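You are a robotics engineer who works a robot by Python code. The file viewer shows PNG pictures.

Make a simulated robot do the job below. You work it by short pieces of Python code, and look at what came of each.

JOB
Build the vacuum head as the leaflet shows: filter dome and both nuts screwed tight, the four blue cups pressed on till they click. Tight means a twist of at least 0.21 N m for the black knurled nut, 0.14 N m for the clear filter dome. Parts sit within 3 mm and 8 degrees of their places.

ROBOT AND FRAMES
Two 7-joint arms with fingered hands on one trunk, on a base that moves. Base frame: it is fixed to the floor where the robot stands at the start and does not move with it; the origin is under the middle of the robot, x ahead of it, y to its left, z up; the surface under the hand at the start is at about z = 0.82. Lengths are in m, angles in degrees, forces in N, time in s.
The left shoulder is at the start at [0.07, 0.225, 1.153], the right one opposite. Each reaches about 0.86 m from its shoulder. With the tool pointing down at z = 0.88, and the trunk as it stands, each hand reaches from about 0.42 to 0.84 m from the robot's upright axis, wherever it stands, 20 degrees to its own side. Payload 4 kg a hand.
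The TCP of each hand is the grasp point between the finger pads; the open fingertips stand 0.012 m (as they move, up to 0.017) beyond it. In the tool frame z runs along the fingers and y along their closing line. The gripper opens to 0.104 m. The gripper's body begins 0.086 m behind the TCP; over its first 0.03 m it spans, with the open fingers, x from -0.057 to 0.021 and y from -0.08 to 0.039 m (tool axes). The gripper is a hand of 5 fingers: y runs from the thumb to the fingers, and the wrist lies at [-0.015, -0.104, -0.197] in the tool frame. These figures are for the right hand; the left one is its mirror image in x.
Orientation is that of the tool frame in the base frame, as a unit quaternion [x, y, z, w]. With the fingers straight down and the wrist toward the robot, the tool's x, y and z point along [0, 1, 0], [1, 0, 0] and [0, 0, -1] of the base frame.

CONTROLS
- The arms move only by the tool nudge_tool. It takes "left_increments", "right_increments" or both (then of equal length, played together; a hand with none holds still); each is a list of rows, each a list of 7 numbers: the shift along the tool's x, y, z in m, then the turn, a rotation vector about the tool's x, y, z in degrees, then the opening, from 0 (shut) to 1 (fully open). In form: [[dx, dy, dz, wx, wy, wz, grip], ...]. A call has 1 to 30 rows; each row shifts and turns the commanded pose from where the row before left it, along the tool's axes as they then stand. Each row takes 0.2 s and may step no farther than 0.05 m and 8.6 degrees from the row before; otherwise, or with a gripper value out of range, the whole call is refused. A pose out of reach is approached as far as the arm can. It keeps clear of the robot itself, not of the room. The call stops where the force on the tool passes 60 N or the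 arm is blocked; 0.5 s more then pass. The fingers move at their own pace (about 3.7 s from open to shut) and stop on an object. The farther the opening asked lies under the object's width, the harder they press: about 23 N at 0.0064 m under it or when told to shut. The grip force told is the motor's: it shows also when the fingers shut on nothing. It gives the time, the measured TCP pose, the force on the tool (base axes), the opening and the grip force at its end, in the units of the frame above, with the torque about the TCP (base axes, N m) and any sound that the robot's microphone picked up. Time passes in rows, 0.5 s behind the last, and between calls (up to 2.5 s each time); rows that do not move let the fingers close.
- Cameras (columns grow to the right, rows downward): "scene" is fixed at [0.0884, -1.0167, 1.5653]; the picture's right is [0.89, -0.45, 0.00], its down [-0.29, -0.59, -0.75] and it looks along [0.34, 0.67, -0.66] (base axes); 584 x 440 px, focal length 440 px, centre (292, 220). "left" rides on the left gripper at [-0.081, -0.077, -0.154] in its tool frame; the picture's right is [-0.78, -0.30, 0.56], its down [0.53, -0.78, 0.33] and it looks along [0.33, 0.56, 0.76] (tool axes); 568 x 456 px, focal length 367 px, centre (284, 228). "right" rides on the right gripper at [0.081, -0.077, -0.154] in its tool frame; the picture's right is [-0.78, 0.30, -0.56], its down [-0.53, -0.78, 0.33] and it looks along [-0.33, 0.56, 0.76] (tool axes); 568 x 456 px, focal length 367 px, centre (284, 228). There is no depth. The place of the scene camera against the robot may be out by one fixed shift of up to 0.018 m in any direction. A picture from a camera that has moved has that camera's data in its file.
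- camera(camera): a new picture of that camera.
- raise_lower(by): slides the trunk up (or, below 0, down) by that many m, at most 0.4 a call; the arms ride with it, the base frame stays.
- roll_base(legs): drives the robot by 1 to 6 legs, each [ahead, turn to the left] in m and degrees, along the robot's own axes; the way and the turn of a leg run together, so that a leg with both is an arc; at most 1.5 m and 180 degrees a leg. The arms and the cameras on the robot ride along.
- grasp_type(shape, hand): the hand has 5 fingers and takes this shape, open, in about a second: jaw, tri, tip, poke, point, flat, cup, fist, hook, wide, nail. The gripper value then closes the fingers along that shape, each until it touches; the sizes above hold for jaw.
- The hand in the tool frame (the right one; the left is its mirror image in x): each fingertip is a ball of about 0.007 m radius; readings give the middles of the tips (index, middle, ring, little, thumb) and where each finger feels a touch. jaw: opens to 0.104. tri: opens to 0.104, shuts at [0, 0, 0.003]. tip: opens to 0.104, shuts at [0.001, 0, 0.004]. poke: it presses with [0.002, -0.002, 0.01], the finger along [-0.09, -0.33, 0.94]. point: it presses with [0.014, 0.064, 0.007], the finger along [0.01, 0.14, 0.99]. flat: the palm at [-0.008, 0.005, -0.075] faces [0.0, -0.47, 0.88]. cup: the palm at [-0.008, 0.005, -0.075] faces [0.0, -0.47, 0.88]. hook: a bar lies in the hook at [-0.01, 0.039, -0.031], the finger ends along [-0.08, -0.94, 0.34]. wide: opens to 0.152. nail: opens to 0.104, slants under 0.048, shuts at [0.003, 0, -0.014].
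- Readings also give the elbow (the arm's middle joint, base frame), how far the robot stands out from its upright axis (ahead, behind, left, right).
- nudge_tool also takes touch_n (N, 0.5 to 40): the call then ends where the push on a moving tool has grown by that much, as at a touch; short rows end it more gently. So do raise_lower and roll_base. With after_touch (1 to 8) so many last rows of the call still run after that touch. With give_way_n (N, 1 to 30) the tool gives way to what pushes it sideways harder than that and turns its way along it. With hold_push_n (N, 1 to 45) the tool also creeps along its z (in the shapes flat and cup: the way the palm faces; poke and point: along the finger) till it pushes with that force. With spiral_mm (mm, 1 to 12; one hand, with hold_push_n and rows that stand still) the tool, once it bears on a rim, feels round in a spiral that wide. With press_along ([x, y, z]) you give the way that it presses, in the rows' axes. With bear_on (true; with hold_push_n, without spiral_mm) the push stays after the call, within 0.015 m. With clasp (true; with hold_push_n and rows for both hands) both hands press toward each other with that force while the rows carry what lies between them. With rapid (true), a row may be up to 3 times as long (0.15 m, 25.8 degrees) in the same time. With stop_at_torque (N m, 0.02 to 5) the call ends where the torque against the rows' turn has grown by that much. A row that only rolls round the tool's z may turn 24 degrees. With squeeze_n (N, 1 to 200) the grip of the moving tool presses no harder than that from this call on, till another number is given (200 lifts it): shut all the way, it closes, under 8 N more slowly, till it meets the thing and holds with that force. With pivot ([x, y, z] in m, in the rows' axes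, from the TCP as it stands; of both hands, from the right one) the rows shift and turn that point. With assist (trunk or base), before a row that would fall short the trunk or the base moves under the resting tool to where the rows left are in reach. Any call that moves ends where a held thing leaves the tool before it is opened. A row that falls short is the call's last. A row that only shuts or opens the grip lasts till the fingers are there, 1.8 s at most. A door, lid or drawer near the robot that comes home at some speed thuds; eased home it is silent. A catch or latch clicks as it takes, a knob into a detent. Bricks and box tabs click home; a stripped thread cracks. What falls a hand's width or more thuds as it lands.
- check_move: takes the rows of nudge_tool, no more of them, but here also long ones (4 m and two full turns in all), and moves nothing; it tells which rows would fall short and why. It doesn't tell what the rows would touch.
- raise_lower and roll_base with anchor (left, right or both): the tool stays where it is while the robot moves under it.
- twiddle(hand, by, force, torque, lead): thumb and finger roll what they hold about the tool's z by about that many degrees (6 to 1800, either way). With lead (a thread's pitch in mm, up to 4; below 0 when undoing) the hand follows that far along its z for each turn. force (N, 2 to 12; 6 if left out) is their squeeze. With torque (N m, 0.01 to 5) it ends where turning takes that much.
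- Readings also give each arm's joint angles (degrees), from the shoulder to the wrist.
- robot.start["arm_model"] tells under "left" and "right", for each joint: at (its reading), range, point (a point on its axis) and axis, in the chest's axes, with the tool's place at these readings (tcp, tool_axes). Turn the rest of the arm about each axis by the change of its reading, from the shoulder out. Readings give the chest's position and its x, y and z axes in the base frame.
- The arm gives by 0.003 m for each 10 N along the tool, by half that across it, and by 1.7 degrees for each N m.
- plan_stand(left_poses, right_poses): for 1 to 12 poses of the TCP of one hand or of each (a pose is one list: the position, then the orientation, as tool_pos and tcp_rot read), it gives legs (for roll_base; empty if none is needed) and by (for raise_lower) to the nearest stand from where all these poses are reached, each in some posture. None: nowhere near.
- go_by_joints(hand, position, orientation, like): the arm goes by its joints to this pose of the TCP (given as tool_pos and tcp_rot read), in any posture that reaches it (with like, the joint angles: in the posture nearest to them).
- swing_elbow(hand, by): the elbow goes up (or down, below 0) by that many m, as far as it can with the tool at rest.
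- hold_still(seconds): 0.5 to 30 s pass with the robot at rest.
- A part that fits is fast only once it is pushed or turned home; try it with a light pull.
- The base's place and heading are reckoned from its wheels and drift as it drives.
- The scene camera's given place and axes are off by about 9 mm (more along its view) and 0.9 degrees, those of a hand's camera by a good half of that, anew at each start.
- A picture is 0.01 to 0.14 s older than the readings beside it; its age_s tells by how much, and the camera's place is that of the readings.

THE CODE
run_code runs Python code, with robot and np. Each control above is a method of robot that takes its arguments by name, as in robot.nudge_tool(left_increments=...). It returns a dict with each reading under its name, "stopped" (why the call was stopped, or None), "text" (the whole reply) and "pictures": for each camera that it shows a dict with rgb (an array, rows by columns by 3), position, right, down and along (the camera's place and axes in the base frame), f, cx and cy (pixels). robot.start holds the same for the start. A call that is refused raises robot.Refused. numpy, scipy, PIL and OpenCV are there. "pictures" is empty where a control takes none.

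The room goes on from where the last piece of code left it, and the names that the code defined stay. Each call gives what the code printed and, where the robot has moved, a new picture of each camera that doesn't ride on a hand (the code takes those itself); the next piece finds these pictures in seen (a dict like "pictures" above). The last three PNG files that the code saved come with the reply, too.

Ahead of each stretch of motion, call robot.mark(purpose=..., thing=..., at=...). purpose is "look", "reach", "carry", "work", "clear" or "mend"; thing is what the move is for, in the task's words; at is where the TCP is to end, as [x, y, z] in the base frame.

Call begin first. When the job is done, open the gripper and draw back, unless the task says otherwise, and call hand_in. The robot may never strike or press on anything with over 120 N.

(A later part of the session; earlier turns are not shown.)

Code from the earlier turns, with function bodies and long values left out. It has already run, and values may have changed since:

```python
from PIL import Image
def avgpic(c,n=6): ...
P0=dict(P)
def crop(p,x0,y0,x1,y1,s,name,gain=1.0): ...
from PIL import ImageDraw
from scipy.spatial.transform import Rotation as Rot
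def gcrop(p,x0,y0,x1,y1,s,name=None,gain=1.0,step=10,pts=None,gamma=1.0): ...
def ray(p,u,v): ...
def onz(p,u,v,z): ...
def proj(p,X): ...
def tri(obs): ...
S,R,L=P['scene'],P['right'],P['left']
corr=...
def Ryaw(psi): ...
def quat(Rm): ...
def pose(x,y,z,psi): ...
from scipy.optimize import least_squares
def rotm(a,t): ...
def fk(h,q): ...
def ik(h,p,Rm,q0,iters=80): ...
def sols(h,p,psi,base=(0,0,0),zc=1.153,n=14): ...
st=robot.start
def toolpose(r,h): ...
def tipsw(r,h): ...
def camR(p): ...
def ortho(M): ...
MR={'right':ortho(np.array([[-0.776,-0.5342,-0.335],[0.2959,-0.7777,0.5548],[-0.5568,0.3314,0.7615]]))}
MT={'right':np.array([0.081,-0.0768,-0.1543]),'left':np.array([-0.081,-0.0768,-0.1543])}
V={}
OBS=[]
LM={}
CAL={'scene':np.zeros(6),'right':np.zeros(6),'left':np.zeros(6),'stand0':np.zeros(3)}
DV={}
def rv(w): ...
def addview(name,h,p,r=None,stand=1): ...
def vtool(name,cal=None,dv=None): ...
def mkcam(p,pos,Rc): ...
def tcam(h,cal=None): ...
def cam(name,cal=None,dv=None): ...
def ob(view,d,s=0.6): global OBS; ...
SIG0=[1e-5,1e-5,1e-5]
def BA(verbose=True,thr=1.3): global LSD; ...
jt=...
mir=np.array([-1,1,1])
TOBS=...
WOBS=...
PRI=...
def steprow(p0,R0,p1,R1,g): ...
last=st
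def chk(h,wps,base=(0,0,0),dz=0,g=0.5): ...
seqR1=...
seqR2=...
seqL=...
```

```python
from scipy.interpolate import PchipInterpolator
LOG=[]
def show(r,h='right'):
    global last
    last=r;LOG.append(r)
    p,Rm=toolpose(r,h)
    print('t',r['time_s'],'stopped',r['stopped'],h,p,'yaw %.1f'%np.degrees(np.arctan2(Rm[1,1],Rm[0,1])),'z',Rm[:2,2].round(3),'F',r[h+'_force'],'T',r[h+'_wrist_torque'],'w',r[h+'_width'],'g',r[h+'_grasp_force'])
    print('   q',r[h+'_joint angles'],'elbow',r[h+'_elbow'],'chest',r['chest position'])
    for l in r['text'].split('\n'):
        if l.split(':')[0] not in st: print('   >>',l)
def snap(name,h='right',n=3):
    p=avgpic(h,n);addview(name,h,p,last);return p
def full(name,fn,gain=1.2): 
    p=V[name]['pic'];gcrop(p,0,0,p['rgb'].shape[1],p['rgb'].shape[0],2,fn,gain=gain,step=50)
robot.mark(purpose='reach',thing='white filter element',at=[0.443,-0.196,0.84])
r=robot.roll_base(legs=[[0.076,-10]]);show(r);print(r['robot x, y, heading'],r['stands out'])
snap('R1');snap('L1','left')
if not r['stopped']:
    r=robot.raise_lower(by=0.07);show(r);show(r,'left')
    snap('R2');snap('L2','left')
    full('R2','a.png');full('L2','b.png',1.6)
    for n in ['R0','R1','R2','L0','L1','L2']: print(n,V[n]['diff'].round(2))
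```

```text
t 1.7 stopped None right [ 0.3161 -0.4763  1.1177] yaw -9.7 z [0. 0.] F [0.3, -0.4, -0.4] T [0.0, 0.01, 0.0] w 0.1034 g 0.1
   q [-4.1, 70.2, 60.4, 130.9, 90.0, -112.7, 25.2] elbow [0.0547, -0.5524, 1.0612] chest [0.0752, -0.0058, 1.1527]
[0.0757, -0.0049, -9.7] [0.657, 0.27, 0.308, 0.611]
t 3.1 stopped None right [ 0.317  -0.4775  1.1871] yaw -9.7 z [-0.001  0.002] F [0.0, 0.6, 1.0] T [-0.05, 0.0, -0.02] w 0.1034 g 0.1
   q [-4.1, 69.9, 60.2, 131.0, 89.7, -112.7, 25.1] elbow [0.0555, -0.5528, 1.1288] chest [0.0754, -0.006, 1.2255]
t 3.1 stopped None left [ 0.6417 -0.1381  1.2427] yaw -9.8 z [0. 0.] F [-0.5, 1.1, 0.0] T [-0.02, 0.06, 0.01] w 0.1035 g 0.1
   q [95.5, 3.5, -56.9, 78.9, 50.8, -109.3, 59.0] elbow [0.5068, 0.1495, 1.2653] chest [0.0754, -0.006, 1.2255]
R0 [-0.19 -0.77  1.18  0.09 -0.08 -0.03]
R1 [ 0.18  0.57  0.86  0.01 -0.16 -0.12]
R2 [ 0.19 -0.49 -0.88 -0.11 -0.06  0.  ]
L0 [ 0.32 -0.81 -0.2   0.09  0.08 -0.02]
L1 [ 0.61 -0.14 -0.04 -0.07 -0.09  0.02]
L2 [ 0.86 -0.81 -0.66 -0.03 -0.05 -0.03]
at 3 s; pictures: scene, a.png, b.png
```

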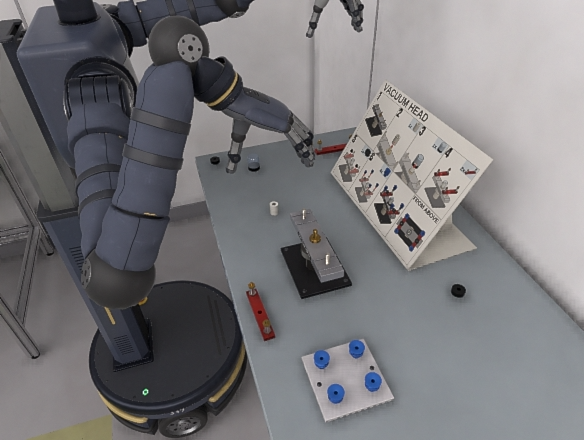

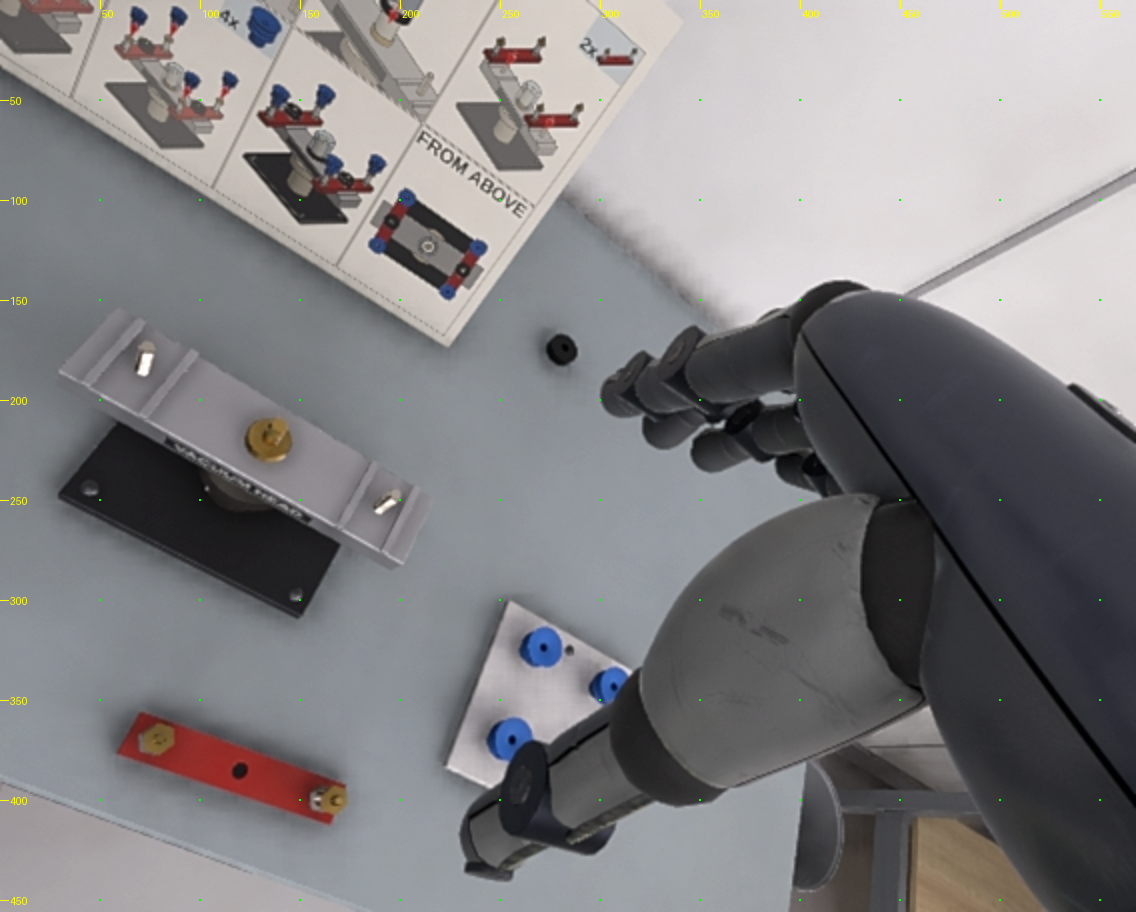

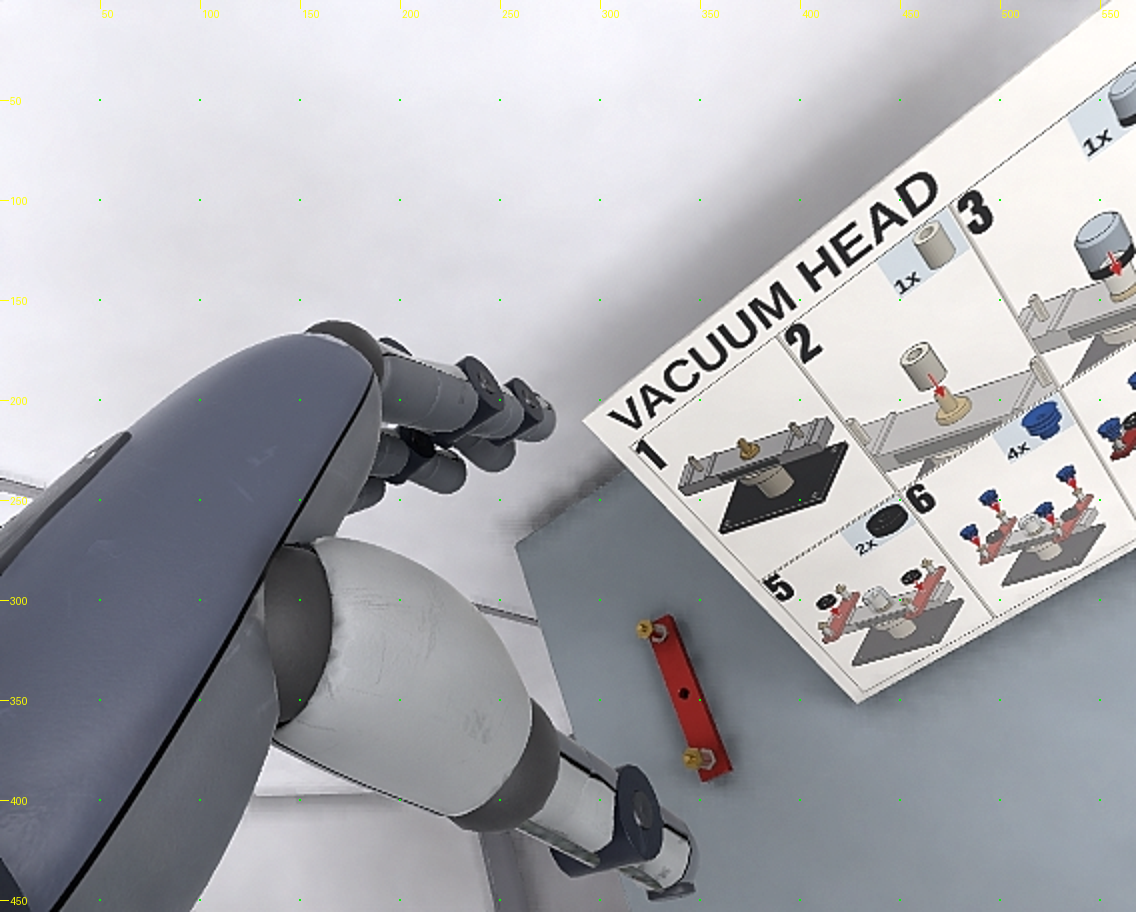

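```python
def cur(h):
    p=robot.camera(camera=h)['pictures'][h]
    Rc=ortho(camR(p))@MR[h].T;t2,R2=toolpose(last,h);Rm=ortho(Rc+R2)
    return (p['position']-Rm@MT[h]+t2)/2,Rm
CMD={'left':None,'right':None};GR={'left':1.0,'right':1.0}
def yawof(Rm): return np.degrees(np.arctan2(Rm[1,1]-Rm[0,0],Rm[0,1]+Rm[1,0]))
def path(h,wps,g=None,n=None,vmax=0.04,wmax=7.5):
    p0,R0=CMD[h] if CMD[h] is not None else cur(h)
    g=GR[h] if g is None else g
    y0=yawof(R0);tilt=Rot.from_matrix(R0@Ryaw(y0).T).as_rotvec()
    W=np.array([list(p0)+[y0]]+[list(w) for w in wps],float)
    d=np.maximum(np.maximum(np.linalg.norm(np.diff(W[:,:3],axis=0),axis=1)/vmax,np.abs(np.diff(W[:,3]))/wmax),1e-3)
    s=np.r_[0,np.cumsum(d)];f=PchipInterpolator(s/s[-1],W)
    def mk(n):
        k=np.arange(n)+0.5;w=np.minimum(1,np.minimum(k,n-k)/2.0+0.1);u=np.cumsum(w)/w.sum()
        rows=[];p,Rm=p0,R0
        for ui in u:
            x=f(min(ui,1));p1=x[:3];R1=rv(tilt*(1-ui))@Ryaw(x[3]);rows.append(steprow(p,Rm,p1,R1,g));p,Rm=p1,R1
        return rows,(p,Rm)
    if n: return mk(n)
    for n in range(max(1,int(s[-1])),31):
        rows,e=mk(n);a=np.array(rows)
        if np.linalg.norm(a[:,:3],axis=1).max()<=vmax*1.1 and np.linalg.norm(a[:,3:6],axis=1).max()<=wmax*1.1: break
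    return rows,e
def go(h,wps,g=None,n=None,vmax=0.04,check=True,extra=0,**kw):
    rows,e=path(h,wps,g,n,vmax)
    rows+= [[0]*6+[rows[-1][6]]]*extra
    if check:
        t=robot.check_move(**{h+'_increments':rows})['text']
        if 'every row is in reach' not in t: print('NOT MOVED',t);raise RuntimeError('reach')
    r=robot.nudge_tool(**{h+'_increments':rows},**kw);GR[h]=rows[-1][6]
    CMD[h]=e if not r['stopped'] and 'hold_push_n' not in kw and 'give_way_n' not in kw else None
    show(r,h);return r
def go2(wl,wr,gl=None,gr=None,dry=False,vmax=0.04):
    n=max(len(path('left',wl,gl,vmax=vmax)[0]),len(path('right',wr,gr,vmax=vmax)[0]))
    a,ea=path('left',wl,gl,n);b,eb=path('right',wr,gr,n)
    t=robot.check_move(left_increments=a,right_increments=b)['text']
    if dry or 'short' in t: print('NOT MOVED',n,t);return
    r=robot.nudge_tool(left_increments=a,right_increments=b);GR['left']=a[-1][6];GR['right']=b[-1][6]
    CMD['left'],CMD['right']=(ea,eb) if not r['stopped'] else (None,None)
    show(r,'left');show(r,'right');return r
robot.mark(purpose='reach',thing='white filter element',at=[0.443,-0.196,0.84])
r=robot.grasp_type(shape='tri',hand='right');show(r);print(r['right_fingertips'])
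r=go2([(.68,-.06,1.17,-58)],[(.385,-.35,1.05,25)],gr=0.5)
if r:
    print(r['right_fingertips'])
    snap('R3');snap('L3','left');full('R3','a.png');full('L3','b.png',1.6)
```

```text
t 4.0 stopped None right [ 0.3172 -0.476   1.1864] yaw -9.7 z [0. 0.] F [-0.3, 0.6, 0.0] T [-0.01, -0.02, 0.0] w 0.1021 g 0.0
   q [-4.0, 69.9, 60.2, 131.1, 89.7, -112.7, 25.1] elbow [0.0555, -0.5528, 1.1288] chest [0.0749, -0.0059, 1.2255]
[[0.0091, 0.0584, 0.0027], [-0.0089, 0.0596, 0.0049], [-0.0251, -0.0084, -0.0497], [-0.0368, -0.0088, -0.0562], [0.0001, -0.0586, 0.0022]]
t 6.2 stopped None left [ 0.6789 -0.06    1.1699] yaw -58.2 z [ 0.001 -0.004] F [-0.2, 0.3, 0.1] T [0.0, 0.0, -0.01] w 0.1035 g 0.1
   q [83.9, 23.7, -53.5, 83.4, 75.2, -85.8, 5.2] elbow [0.5081, 0.2655, 1.2015] chest [0.0751, -0.0063, 1.2232]
   >> left joints allow a turn about the tool's z of: [80.0, -150.0]
   >> right joints allow a turn about the tool's z of: [10.0, -210.0]
t 6.2 stopped None right [ 0.3832 -0.351   1.0496] yaw 24.9 z [-0.001 -0.002] F [0.5, 0.6, -0.6] T [-0.01, 0.03, 0.0] w 0.0515 g 0.1
   q [-11.2, 70.6, 27.2, 140.6, 83.3, -77.6, 8.5] elbow [0.0483, -0.5497, 1.1179] chest [0.0751, -0.0063, 1.2232]
   >> left joints allow a turn about the tool's z of: [80.0, -150.0]
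   >> right joints allow a turn about the tool's z of: [10.0, -210.0]
[[0.0092, 0.0331, 0.0039], [-0.0087, 0.0336, 0.0046], [-0.0255, -0.0074, -0.0545], [-0.0377, -0.0082, -0.0601], [0.0003, -0.0342, 0.0032]]
at 6 s; pictures: scene, a.png, b.png
```

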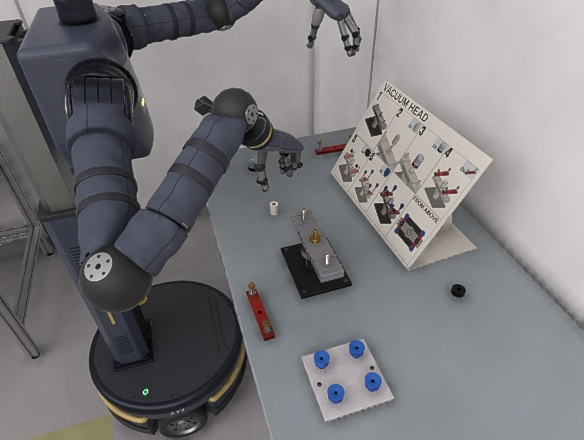

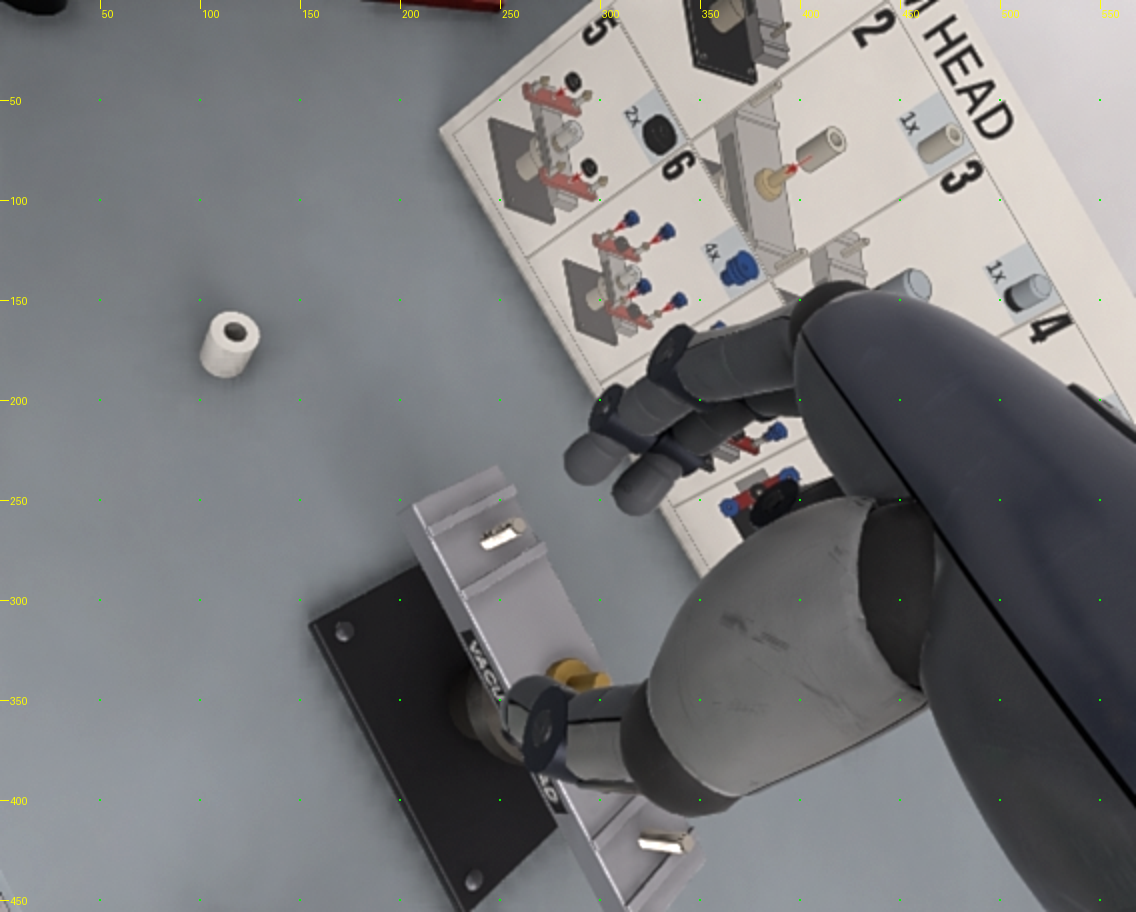

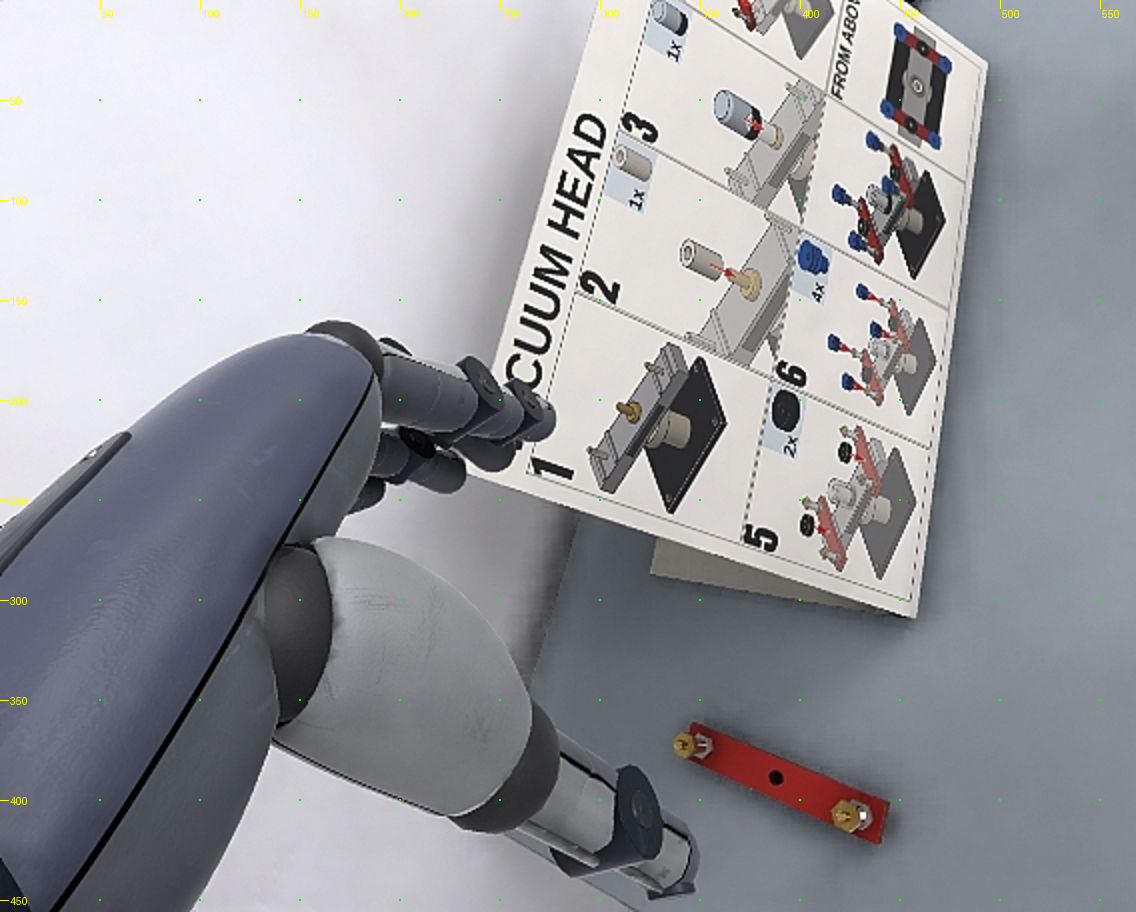

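```python
from scipy.ndimage import map_coordinates,gaussian_filter
def circ(X,r,n=48,ax=None):
    t=np.linspace(0,2*np.pi,n,endpoint=False);c=np.c_[np.cos(t),np.sin(t),0*t]*r
    if ax is not None: c=c@ax.T
    return np.asarray(X)+c
def samp(im,uv): return np.stack([map_coordinates(im[...,k],[uv[...,1]-0.5,uv[...,0]-0.5],order=1,mode='nearest') for k in range(3)],-1)
def fitcirc(c,X,r,sign=0,rad=6):
    im=c['rgb'].astype(np.float32);u0=proj(c,X);q=proj(c,circ(X,r))
    t=np.roll(q,-1,0)-np.roll(q,1,0);nn=np.c_[t[:,1],-t[:,0]];nn/=np.linalg.norm(nn,axis=1)[:,None]
    if ((q-u0)*nn).sum()<0: nn=-nn
    best=np.zeros(2)
    for rr,stp in((rad,0.5),(0.6,0.1)):
        g=np.arange(-rr,rr+1e-6,stp);D=np.stack(np.meshgrid(g,g),-1).reshape(-1,2)+best
        d=samp(im,q[None]+D[:,None]+nn*0.9)-samp(im,q[None]+D[:,None]-nn*0.9)
        if sign: e=d.mean(-1)*sign;sc=(np.sign(e)*np.sqrt(np.abs(e))).mean(1)
        else: sc=np.sqrt(np.linalg.norm(d,axis=-1)).mean(1)
        best=D[sc.argmax()]
    return u0+best,q+best
RAD={'filter_top':(0.0044,1),'studL_top':(0.003,0),'studR_top':(0.003,0),'spig_top':(0.0036,0),'barR_hole':(0.004,1),'barL_hole':(0.004,1),'bolt1':(0.0045,-1),'bolt2':(0.0045,-1),'cupA':(0.003,1),'cupB':(0.003,1),'cupC':(0.003,1),'cupD':(0.003,1),'tray1':(0.004,1),'tray2':(0.004,1)}
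CAND={}
def sheet(items,fn,half=12,s=8,cols=7,gain=1.3):
    tiles=[]
    for vn,ks in items.items():
        c=cam(vn)
        for k in ks:
            u=proj(c,LM[k]);q=None
            if not(0<u[0]<c['rgb'].shape[1] and 0<u[1]<c['rgb'].shape[0]): continue
            if k in RAD: u,q=fitcirc(c,LM[k],*RAD[k])
            CAND[vn,k]=u
            x0,y0=int(u[0])-half,int(u[1])-half
            I=crop(c,x0,y0,x0+2*half,y0+2*half,s,None,gain);d=ImageDraw.Draw(I)
            if q is not None:
                for a in (q[::3]-[x0,y0])*s: d.point([tuple(a)],fill=(0,255,0))
            a=(u-[x0,y0])*s;d.line([a[0]-4,a[1],a[0]+4,a[1]],fill=(255,0,255));d.line([a[0],a[1]-4,a[0],a[1]+4],fill=(255,0,255))
            d.text((2,2),vn+' '+k,fill=(255,255,0));tiles.append(I)
    w=2*half*s;cols=min(cols,len(tiles));out=Image.new('RGB',(cols*w,w*((len(tiles)+cols-1)//cols)))
    for i,I in enumerate(tiles): out.paste(I,(i%cols*w,i//cols*w))
    out.save(fn)
def accept(vn,ks,off={},s=0.5,zoom=8):
    ob(vn,{k:CAND[vn,k]+np.array(off.get(k,(0,0)))/zoom for k in list(ks)+list(off)},s)
fx=['studL_top','studR_top','spig_top','bolt1','bolt2','beam_c','beam_c2','plate_c']
sheet({'R0':fx[:5]+['filter_top','barR_hole'],'R1':fx+['barR_hole','cupA','cupB','cupD','leaf_br','nutR'],'R2':fx+['barR_hole','cupA','cupB','cupD','leaf_br','nutR'],'R3':['studL_top','studR_top','bolt1','bolt2','beam_c2','plate_c','filter_top']},'a.png')
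sheet({n:['barL_hole','barLb1','leaf_bl','leaf_br','leaf_tl'] for n in['L0','L1','L2','L3']}|{'R3':['leaf_bl']},'b.png')
```

```text
at 6 s; pictures: a.png, b.png
```

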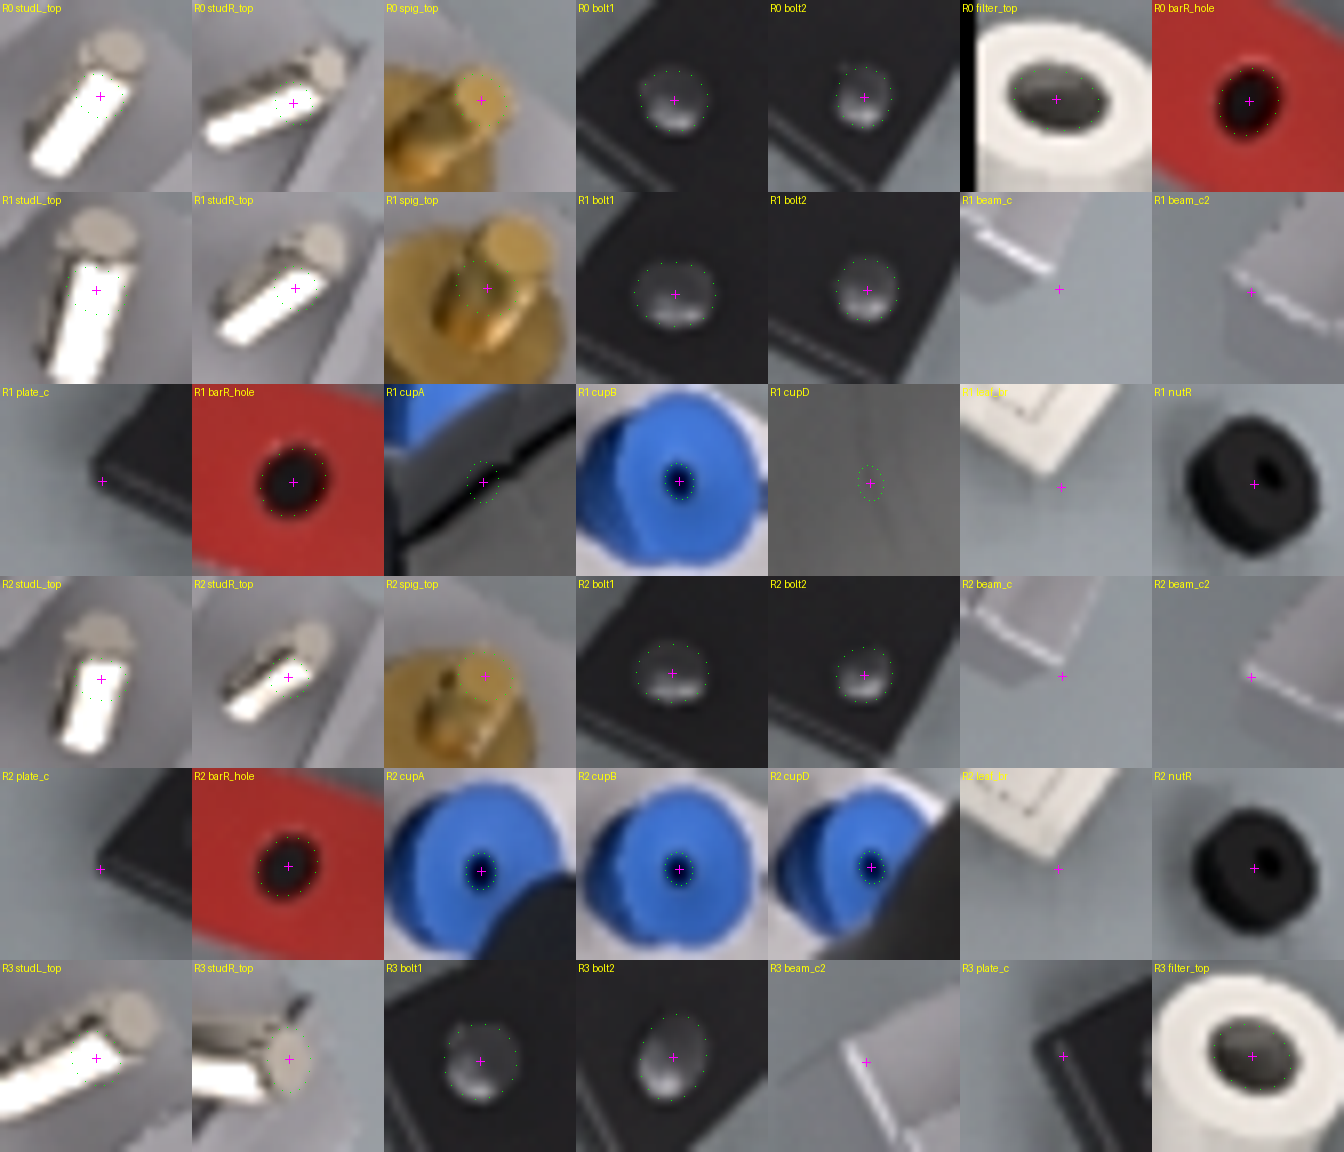

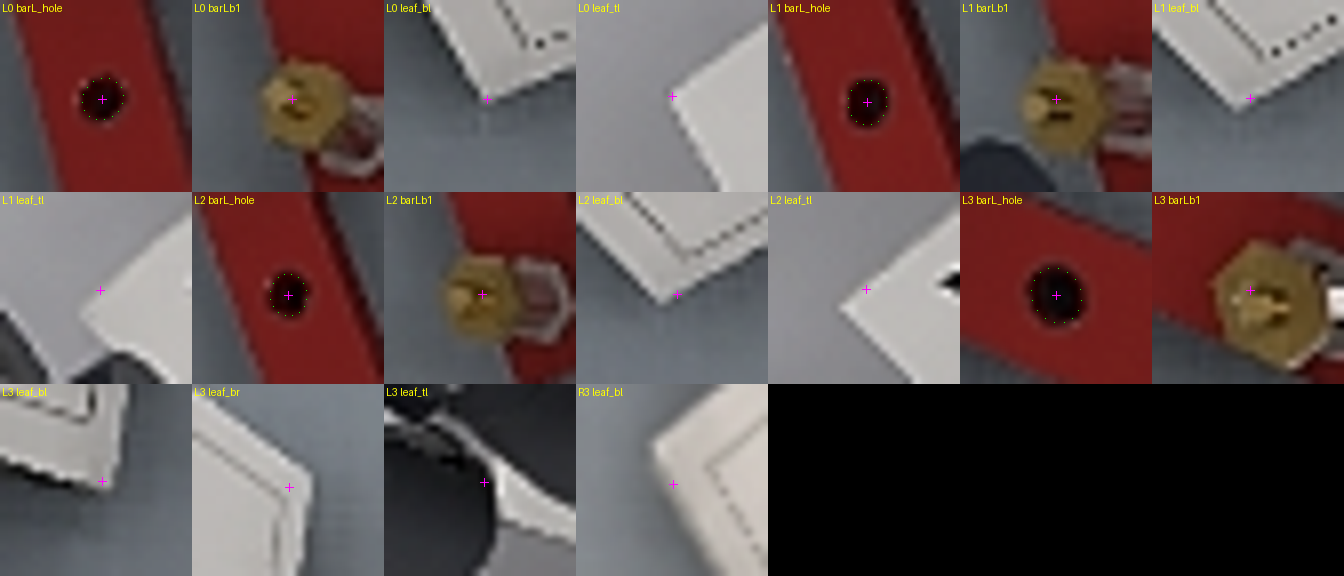

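```python
accept('R0',['bolt1','bolt2','barR_hole'],{'studL_top':(18,-43),'studR_top':(35,-35),'spig_top':(0,-3),'filter_top':(2,-1)})
accept('R1',['bolt1','bolt2','barR_hole','cupB'],{'studL_top':(7,-55),'studR_top':(29,-41),'spig_top':(31,-45),'beam_c':(-6,-16),'beam_c2':(-20,-22),'plate_c':(-10,-14),'leaf_br':(-13,-8),'nutR':(15,-11)})
accept('R2',['bolt1','bolt2','barR_hole','cupA','cupB','cupD'],{'studL_top':(3,-42),'studR_top':(25,-34),'spig_top':(1,-5),'beam_c':(0,-13),'beam_c2':(-7,-7),'plate_c':(-2,-7),'leaf_br':(-9,-7),'nutR':(13,-6)})
accept('R3',['bolt1','bolt2'],{'studL_top':(35,-37),'studR_top':(-2,0),'beam_c2':(-20,-19),'plate_c':(-23,-16),'filter_top':(2,0),'leaf_bl':(-24,-37)})
accept('L0',['barL_hole'],{'barLb1':(-13,-3)})
accept('L1',['barL_hole'],{'barLb1':(-21,7),'leaf_bl':(-11,14),'leaf_tl':(-22,24)})
accept('L2',['barL_hole'],{'barLb1':(-22,2),'leaf_bl':(-13,11),'leaf_tl':(-30,17)})
accept('L3',['barL_hole'],{'barLb1':(-11,13),'leaf_bl':(9,9),'leaf_br':(26,-10)})
OBS=[o for o in OBS if not(o[0]=='S' and o[1] in('nutR','barLb1'))]
ob('S',{'nutR':(458.5,288.3)},1.0)
SIG0=[0.002,0.002,0.005]
TOBS+=[('right',np.array([0.009,0.0333,0.004]),np.array([294.5,230]),1.5),('right',np.array([-0.009,0.0333,0.0046]),np.array([318,245]),1.5)]
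BA()
```

```text
cost 60.1 n 151
scene [  4.9 -11.9   7.7  15.7  22.1  -4.4] +- [2.5 2.8 3.2 2.9 3.  2.2]
right [-0.9  0.8  8.2 14.  -1.4 -0.7] +- [0.7 0.6 0.7 2.3 2.4 2.1]
left [ 0.3  4.2  0.4  6.2  1.3 -0.2] +- [0.9 0.8 0.9 2.2 2.3 2.9]
stand0 [-0.4  0.3  4.3] +- [0.6 0.8 1.3]
barL_hole [ 0.7412 -0.0061  0.8308] [1.1 0.9 1.5]
barLb1 [0.6918 0.0047 0.8675] [1.  0.9 1.6]
barR_hole [ 0.271  -0.4843  0.8308] [0.8 0.9 1.4]
barb1 [ 0.2771 -0.4331  0.8675] [0.8 0.9 1.6]
beam_c [ 0.3976 -0.5191  0.9101] [0.9 0.9 1.5]
beam_c2 [ 0.4304 -0.3138  0.9107] [1.  0.6 1.7]
bolt1 [ 0.4009 -0.3453  0.8323] [0.8 0.7 1.5]
bolt2 [ 0.3792 -0.4794  0.8323] [0.9 0.9 1.5]
cupA [ 0.3245 -0.649   0.8522] [1.1 1.3 1.4]
cupB [ 0.3936 -0.6602  0.8522] [1.1 1.3 1.4]
cupC [ 0.3131 -0.718   0.8522] [1.3 1.6 1.4]
cupD [ 0.3821 -0.729   0.8522] [1.3 1.5 1.4]
filter_top [ 0.4391 -0.1961  0.851 ] [1.5 1.3 2.8]
leaf_bl [ 0.6628 -0.1123  0.8237] [0.9 0.7 1.4]
leaf_br [ 0.6194 -0.5302  0.8233] [1.2 1.1 1.4]
leaf_tl [ 0.8139 -0.1267  1.0833] [2.  0.9 2. ]
leaf_tr [ 0.7688 -0.5446  1.0823] [2.9 1.6 1.9]
nutL [0.3812 0.1097 0.8355] [2.2 4.7 2. ]
nutR [ 0.672  -0.6324  0.8355] [2.1 1.5 2. ]
plate_c [ 0.3917 -0.3325  0.8285] [0.9 0.7 2.1]
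spig_top [ 0.4383 -0.42    0.9378] [0.7 0.6 1.2]
studL_top [ 0.4502 -0.3461  0.9374] [0.7 0.5 1.1]
studR_top [ 0.4264 -0.494   0.9374] [0.8 0.7 1.1]
tray1 [ 0.302  -0.6807  0.8295] [1.2 1.5 1.7]
tray2 [ 0.4046 -0.6973  0.8295] [1.7 1.7 1.7]
at 6 s; pictures: none, as the robot has not moved
```

```python
r=robot.grasp_type(shape='tri',hand='left');show(r,'left')
r=go2([(.715,-.01,1.09,-82),(.735,.005,1.0,-101)],[(.425,-.275,0.99,45),(.439,-.196,0.895,55)],gl=0.45,gr=0.4)
if r:
    print(r['right_fingertips'],r['left_fingertips'])
    snap('R4');snap('L4','left');full('R4','a.png');full('L4','b.png',1.6)
```

```text
t 7.1 stopped None left [ 0.6788 -0.06    1.1701] yaw -58.2 z [ 0.001 -0.004] F [0.0, -0.1, 0.0] T [0.0, 0.02, 0.01] w 0.102 g 0.1
   q [83.9, 23.6, -53.5, 83.4, 75.1, -85.8, 5.4] elbow [0.5036, 0.2633, 1.202] chest [0.0752, -0.0061, 1.2232]
t 9.3 stopped None left [0.736  0.0054 0.9989] yaw -100.9 z [0.004 0.002] F [0.2, 0.1, 0.7] T [0.02, 0.03, 0.0] w 0.0462 g 0.0
   q [72.4, 20.1, -51.5, 50.9, 90.5, -88.3, -66.6] elbow [0.4994, 0.2487, 1.1417] chest [0.0752, -0.0061, 1.2234]
   >> left joints allow a turn about the tool's z of: [20.0, -200.0]
   >> right joints allow a turn about the tool's z of: [110.0, -200.0]
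t 9.3 stopped None right [ 0.438  -0.1978  0.8947] yaw 55.2 z [-0.002  0.001] F [0.2, 0.9, 0.0] T [-0.01, -0.02, -0.01] w 0.0417 g 0.2
   q [22.8, 48.4, -38.6, 127.7, 60.9, -69.6, -10.4] elbow [0.1652, -0.4958, 1.0205] chest [0.0752, -0.0061, 1.2234]
   >> left joints allow a turn about the tool's z of: [20.0, -200.0]
   >> right joints allow a turn about the tool's z of: [110.0, -200.0]
[[0.0095, 0.0281, 0.0038], [-0.0097, 0.0287, 0.0038], [-0.0255, -0.0074, -0.0545], [-0.0356, -0.0081, -0.0621], [0.0, -0.0285, 0.0021]] [[-0.0086, 0.0289, 0.0041], [0.0095, 0.0315, 0.0048], [0.0254, -0.0065, -0.056], [0.0367, -0.008, -0.0622], [-0.0003, -0.0313, 0.0025]]
at 9 s; pictures: scene, a.png, b.png
```

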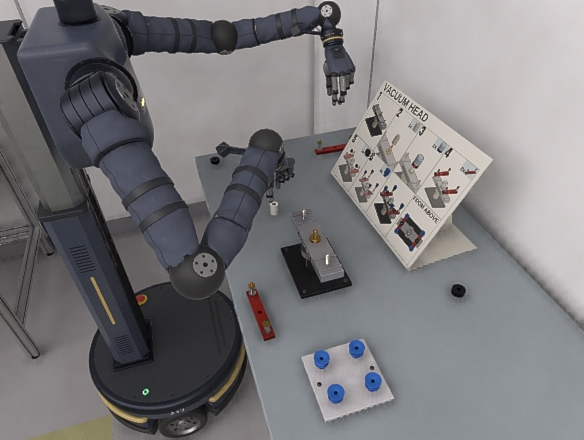

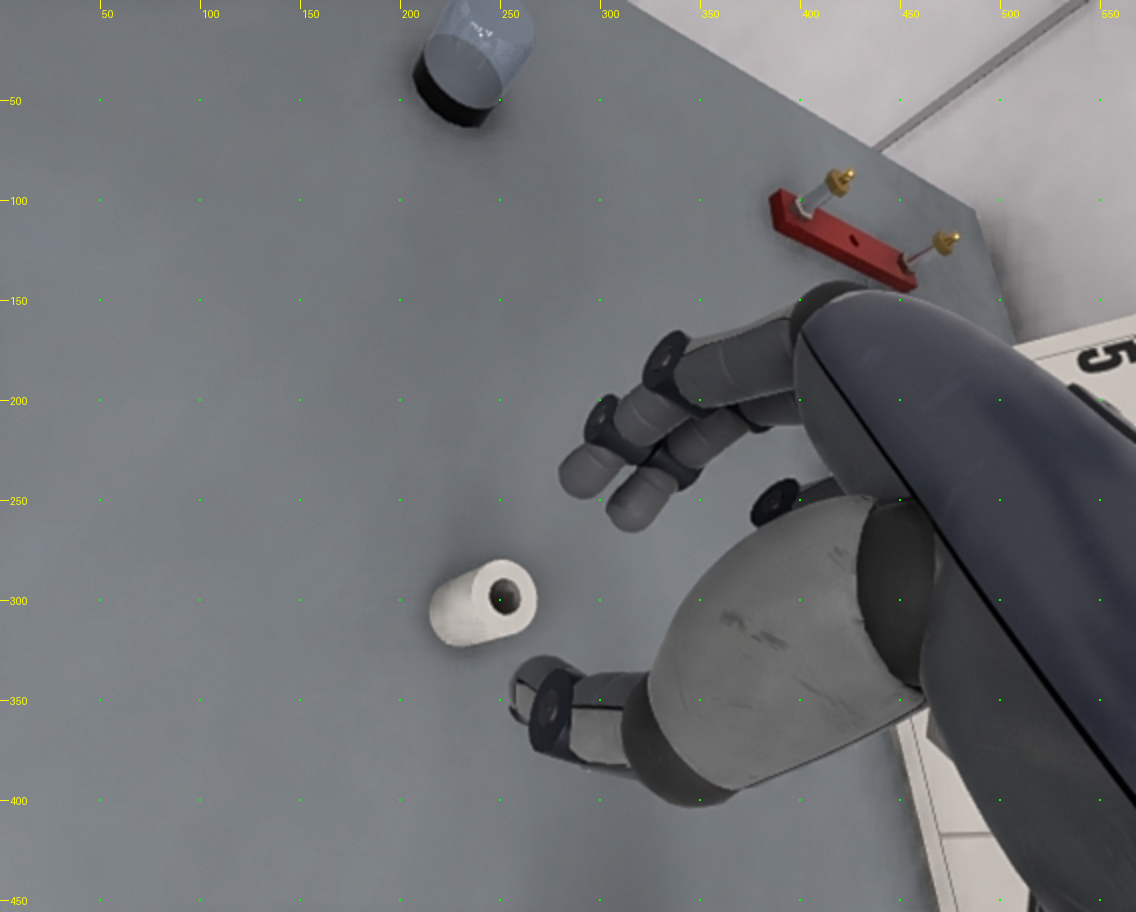

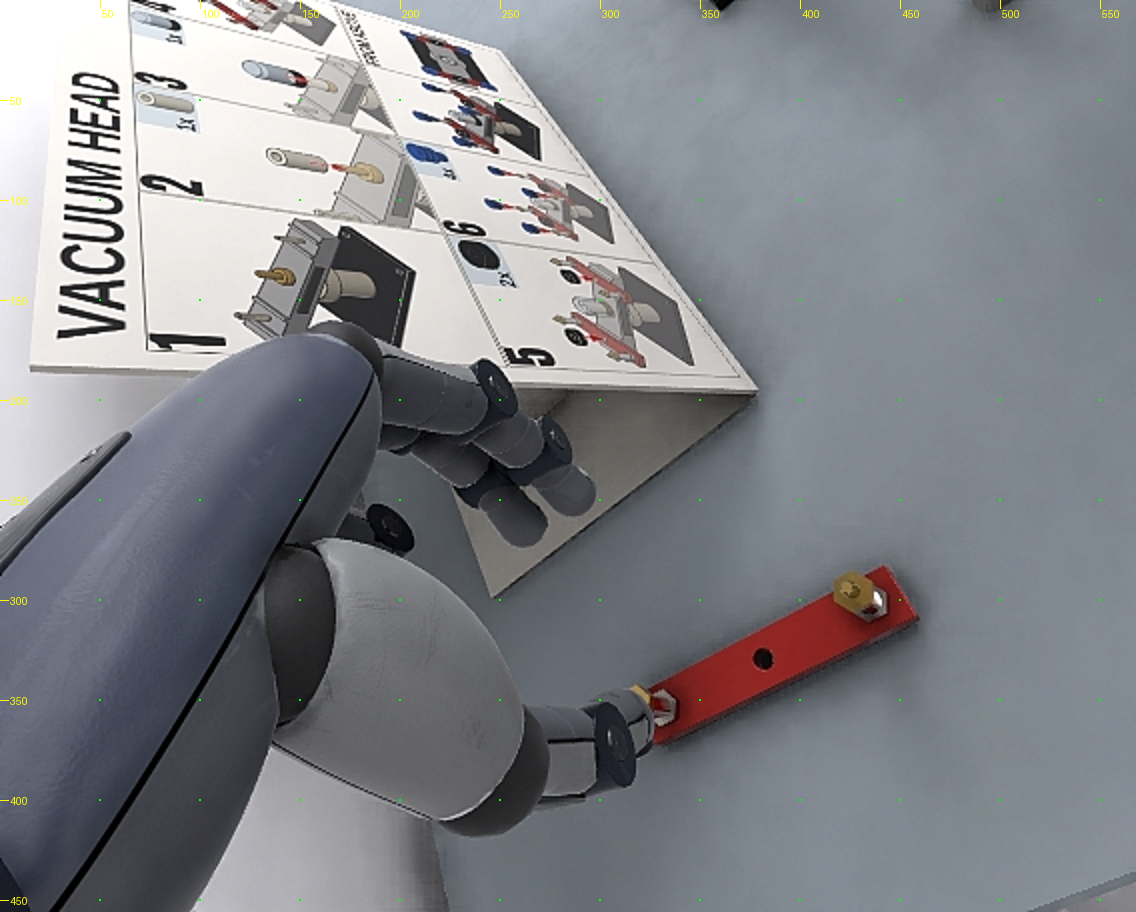

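```python
sheet({'R4':['filter_top','barL_hole','barLb1'],'L4':['barL_hole','barLb1','leaf_bl','leaf_br','leaf_tl']},'a.png',half=14,cols=4)
gcrop(V['R4']['pic'],205,205,345,375,7,'b.png',gain=1.4)
gcrop(V['R4']['pic'],375,75,490,155,10,'c.png',gain=1.4)
print(CMD['right'][0],V['R4']['t'],CMD['left'][0],V['L4']['t'])
```

```text
[ 0.439 -0.196  0.895] [ 0.438  -0.1978  0.895 ] [0.735 0.005 1.   ] [0.7354 0.0057 0.9989]
at 9 s; pictures: a.png, b.png, c.png
```

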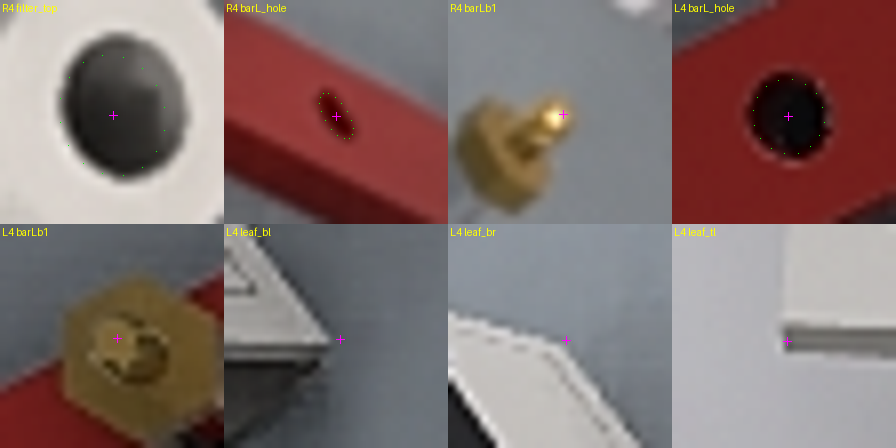

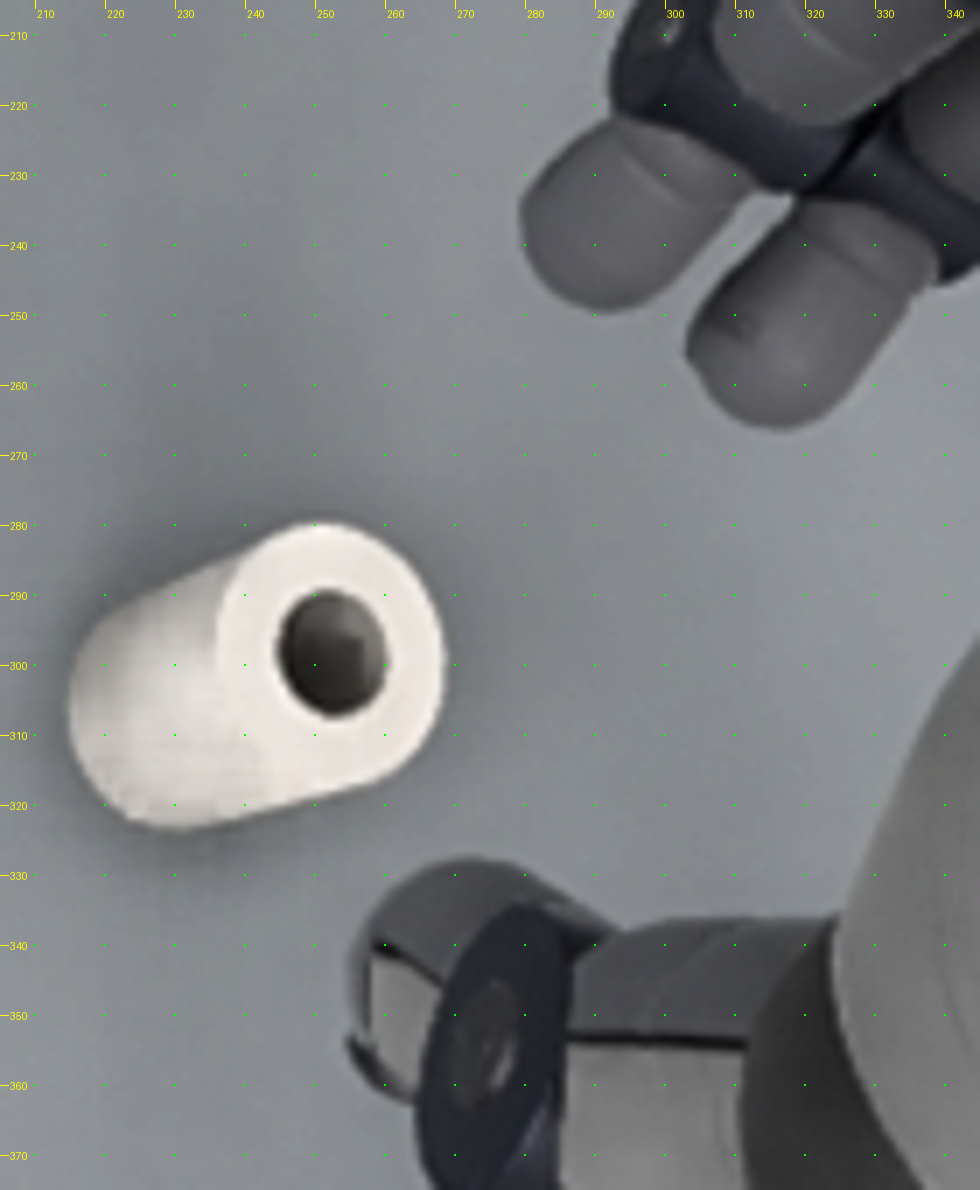

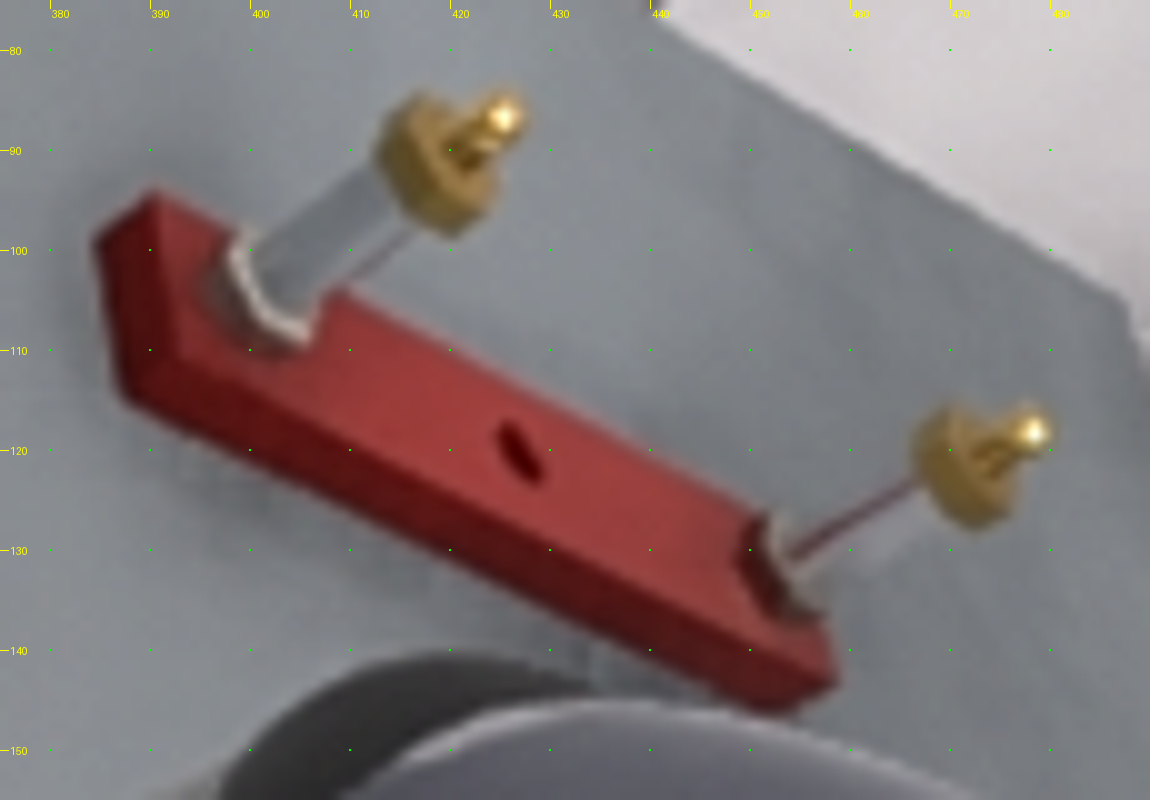

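```python
accept('R4',['barL_hole'],{'filter_top':(11,-8),'barLb1':(-8,2)})
accept('L4',[],{'barL_hole':(2,-1),'barLb1':(-2,1),'leaf_bl':(-8,4),'leaf_br':(-3,5)})
TOBS+=[('right',np.array([0.009,0.0283,0.004]),np.array([292.2,236.5]),1.0),('right',np.array([-0.009,0.0285,0.0044]),np.array([316,253.3]),1.0),('right',np.array([0.0,-0.029,0.0026]),np.array([272.3,345]),1.0)]
BA(['filter_top','barL_hole','barLb1','spig_top','studL_top','studR_top'])
def overlay(c,curves,box=None,s=7,fn=None,gain=1.4,gamma=1.0,pad=15):
    pts=np.concatenate([proj(c,np.atleast_2d(k)) for k in curves])
    if box is None: box=[int(v) for v in np.r_[pts.min(0)-pad,pts.max(0)+pad]]
    return gcrop(c,*box,s,fn,gain=gain,pts=pts,gamma=gamma)
def hcat(ims,fn):
    out=Image.new('RGB',(sum(i.size[0] for i in ims),max(i.size[1] for i in ims)));x=0
    for i in ims: out.paste(i,(x,0));x+=i.size[0]
    out.save(fn)
Z=np.array([0,0,1.])
F=LM['filter_top']
cv=[circ(F,0.0112),circ(F,0.0052),circ(F-0.028*Z,0.0112)]
hcat([overlay(cam(n),cv,s=s) for n,s in[('R4',7),('R3',8),('S',10)]],'a.png')
G=LM['spig_top']
cv=[circ(G,0.004,24),circ(G-0.018*Z,0.004,24),circ(G-0.018*Z,0.012),circ(G-0.026*Z,0.012)]
hcat([overlay(cam(n),cv,s=s,pad=8) for n,s in[('R0',10),('R1',10),('S',14)]],'b.png')
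```

```text
cost 72.0 n 171
scene [  3.4 -11.4   7.9  15.3  20.9  -5.6] +- [2.3 2.5 2.9 2.7 2.8 1.9]
right [-0.4  0.2  8.1 12.4 -1.3  0.6] +- [0.6 0.5 0.6 1.9 1.8 1.7]
left [0.3 3.8 0.5 4.7 1.9 0.8] +- [0.8 0.6 0.8 1.5 1.9 2.3]
stand0 [-0.4  0.3  4.3] +- [0.6 0.8 1.3]
filter_top [ 0.4402 -0.1951  0.8501] [1.1 0.6 1.9]
barL_hole [ 0.7423 -0.0057  0.8302] [0.6 0.5 0.9]
barLb1 [0.6922 0.0046 0.8672] [0.6 0.5 0.8]
spig_top [ 0.4384 -0.4198  0.9379] [0.6 0.5 1.1]
studL_top [ 0.4504 -0.3459  0.9374] [0.7 0.4 1. ]
studR_top [ 0.4263 -0.4939  0.9374] [0.7 0.6 1. ]
at 9 s; pictures: a.png, b.png
```

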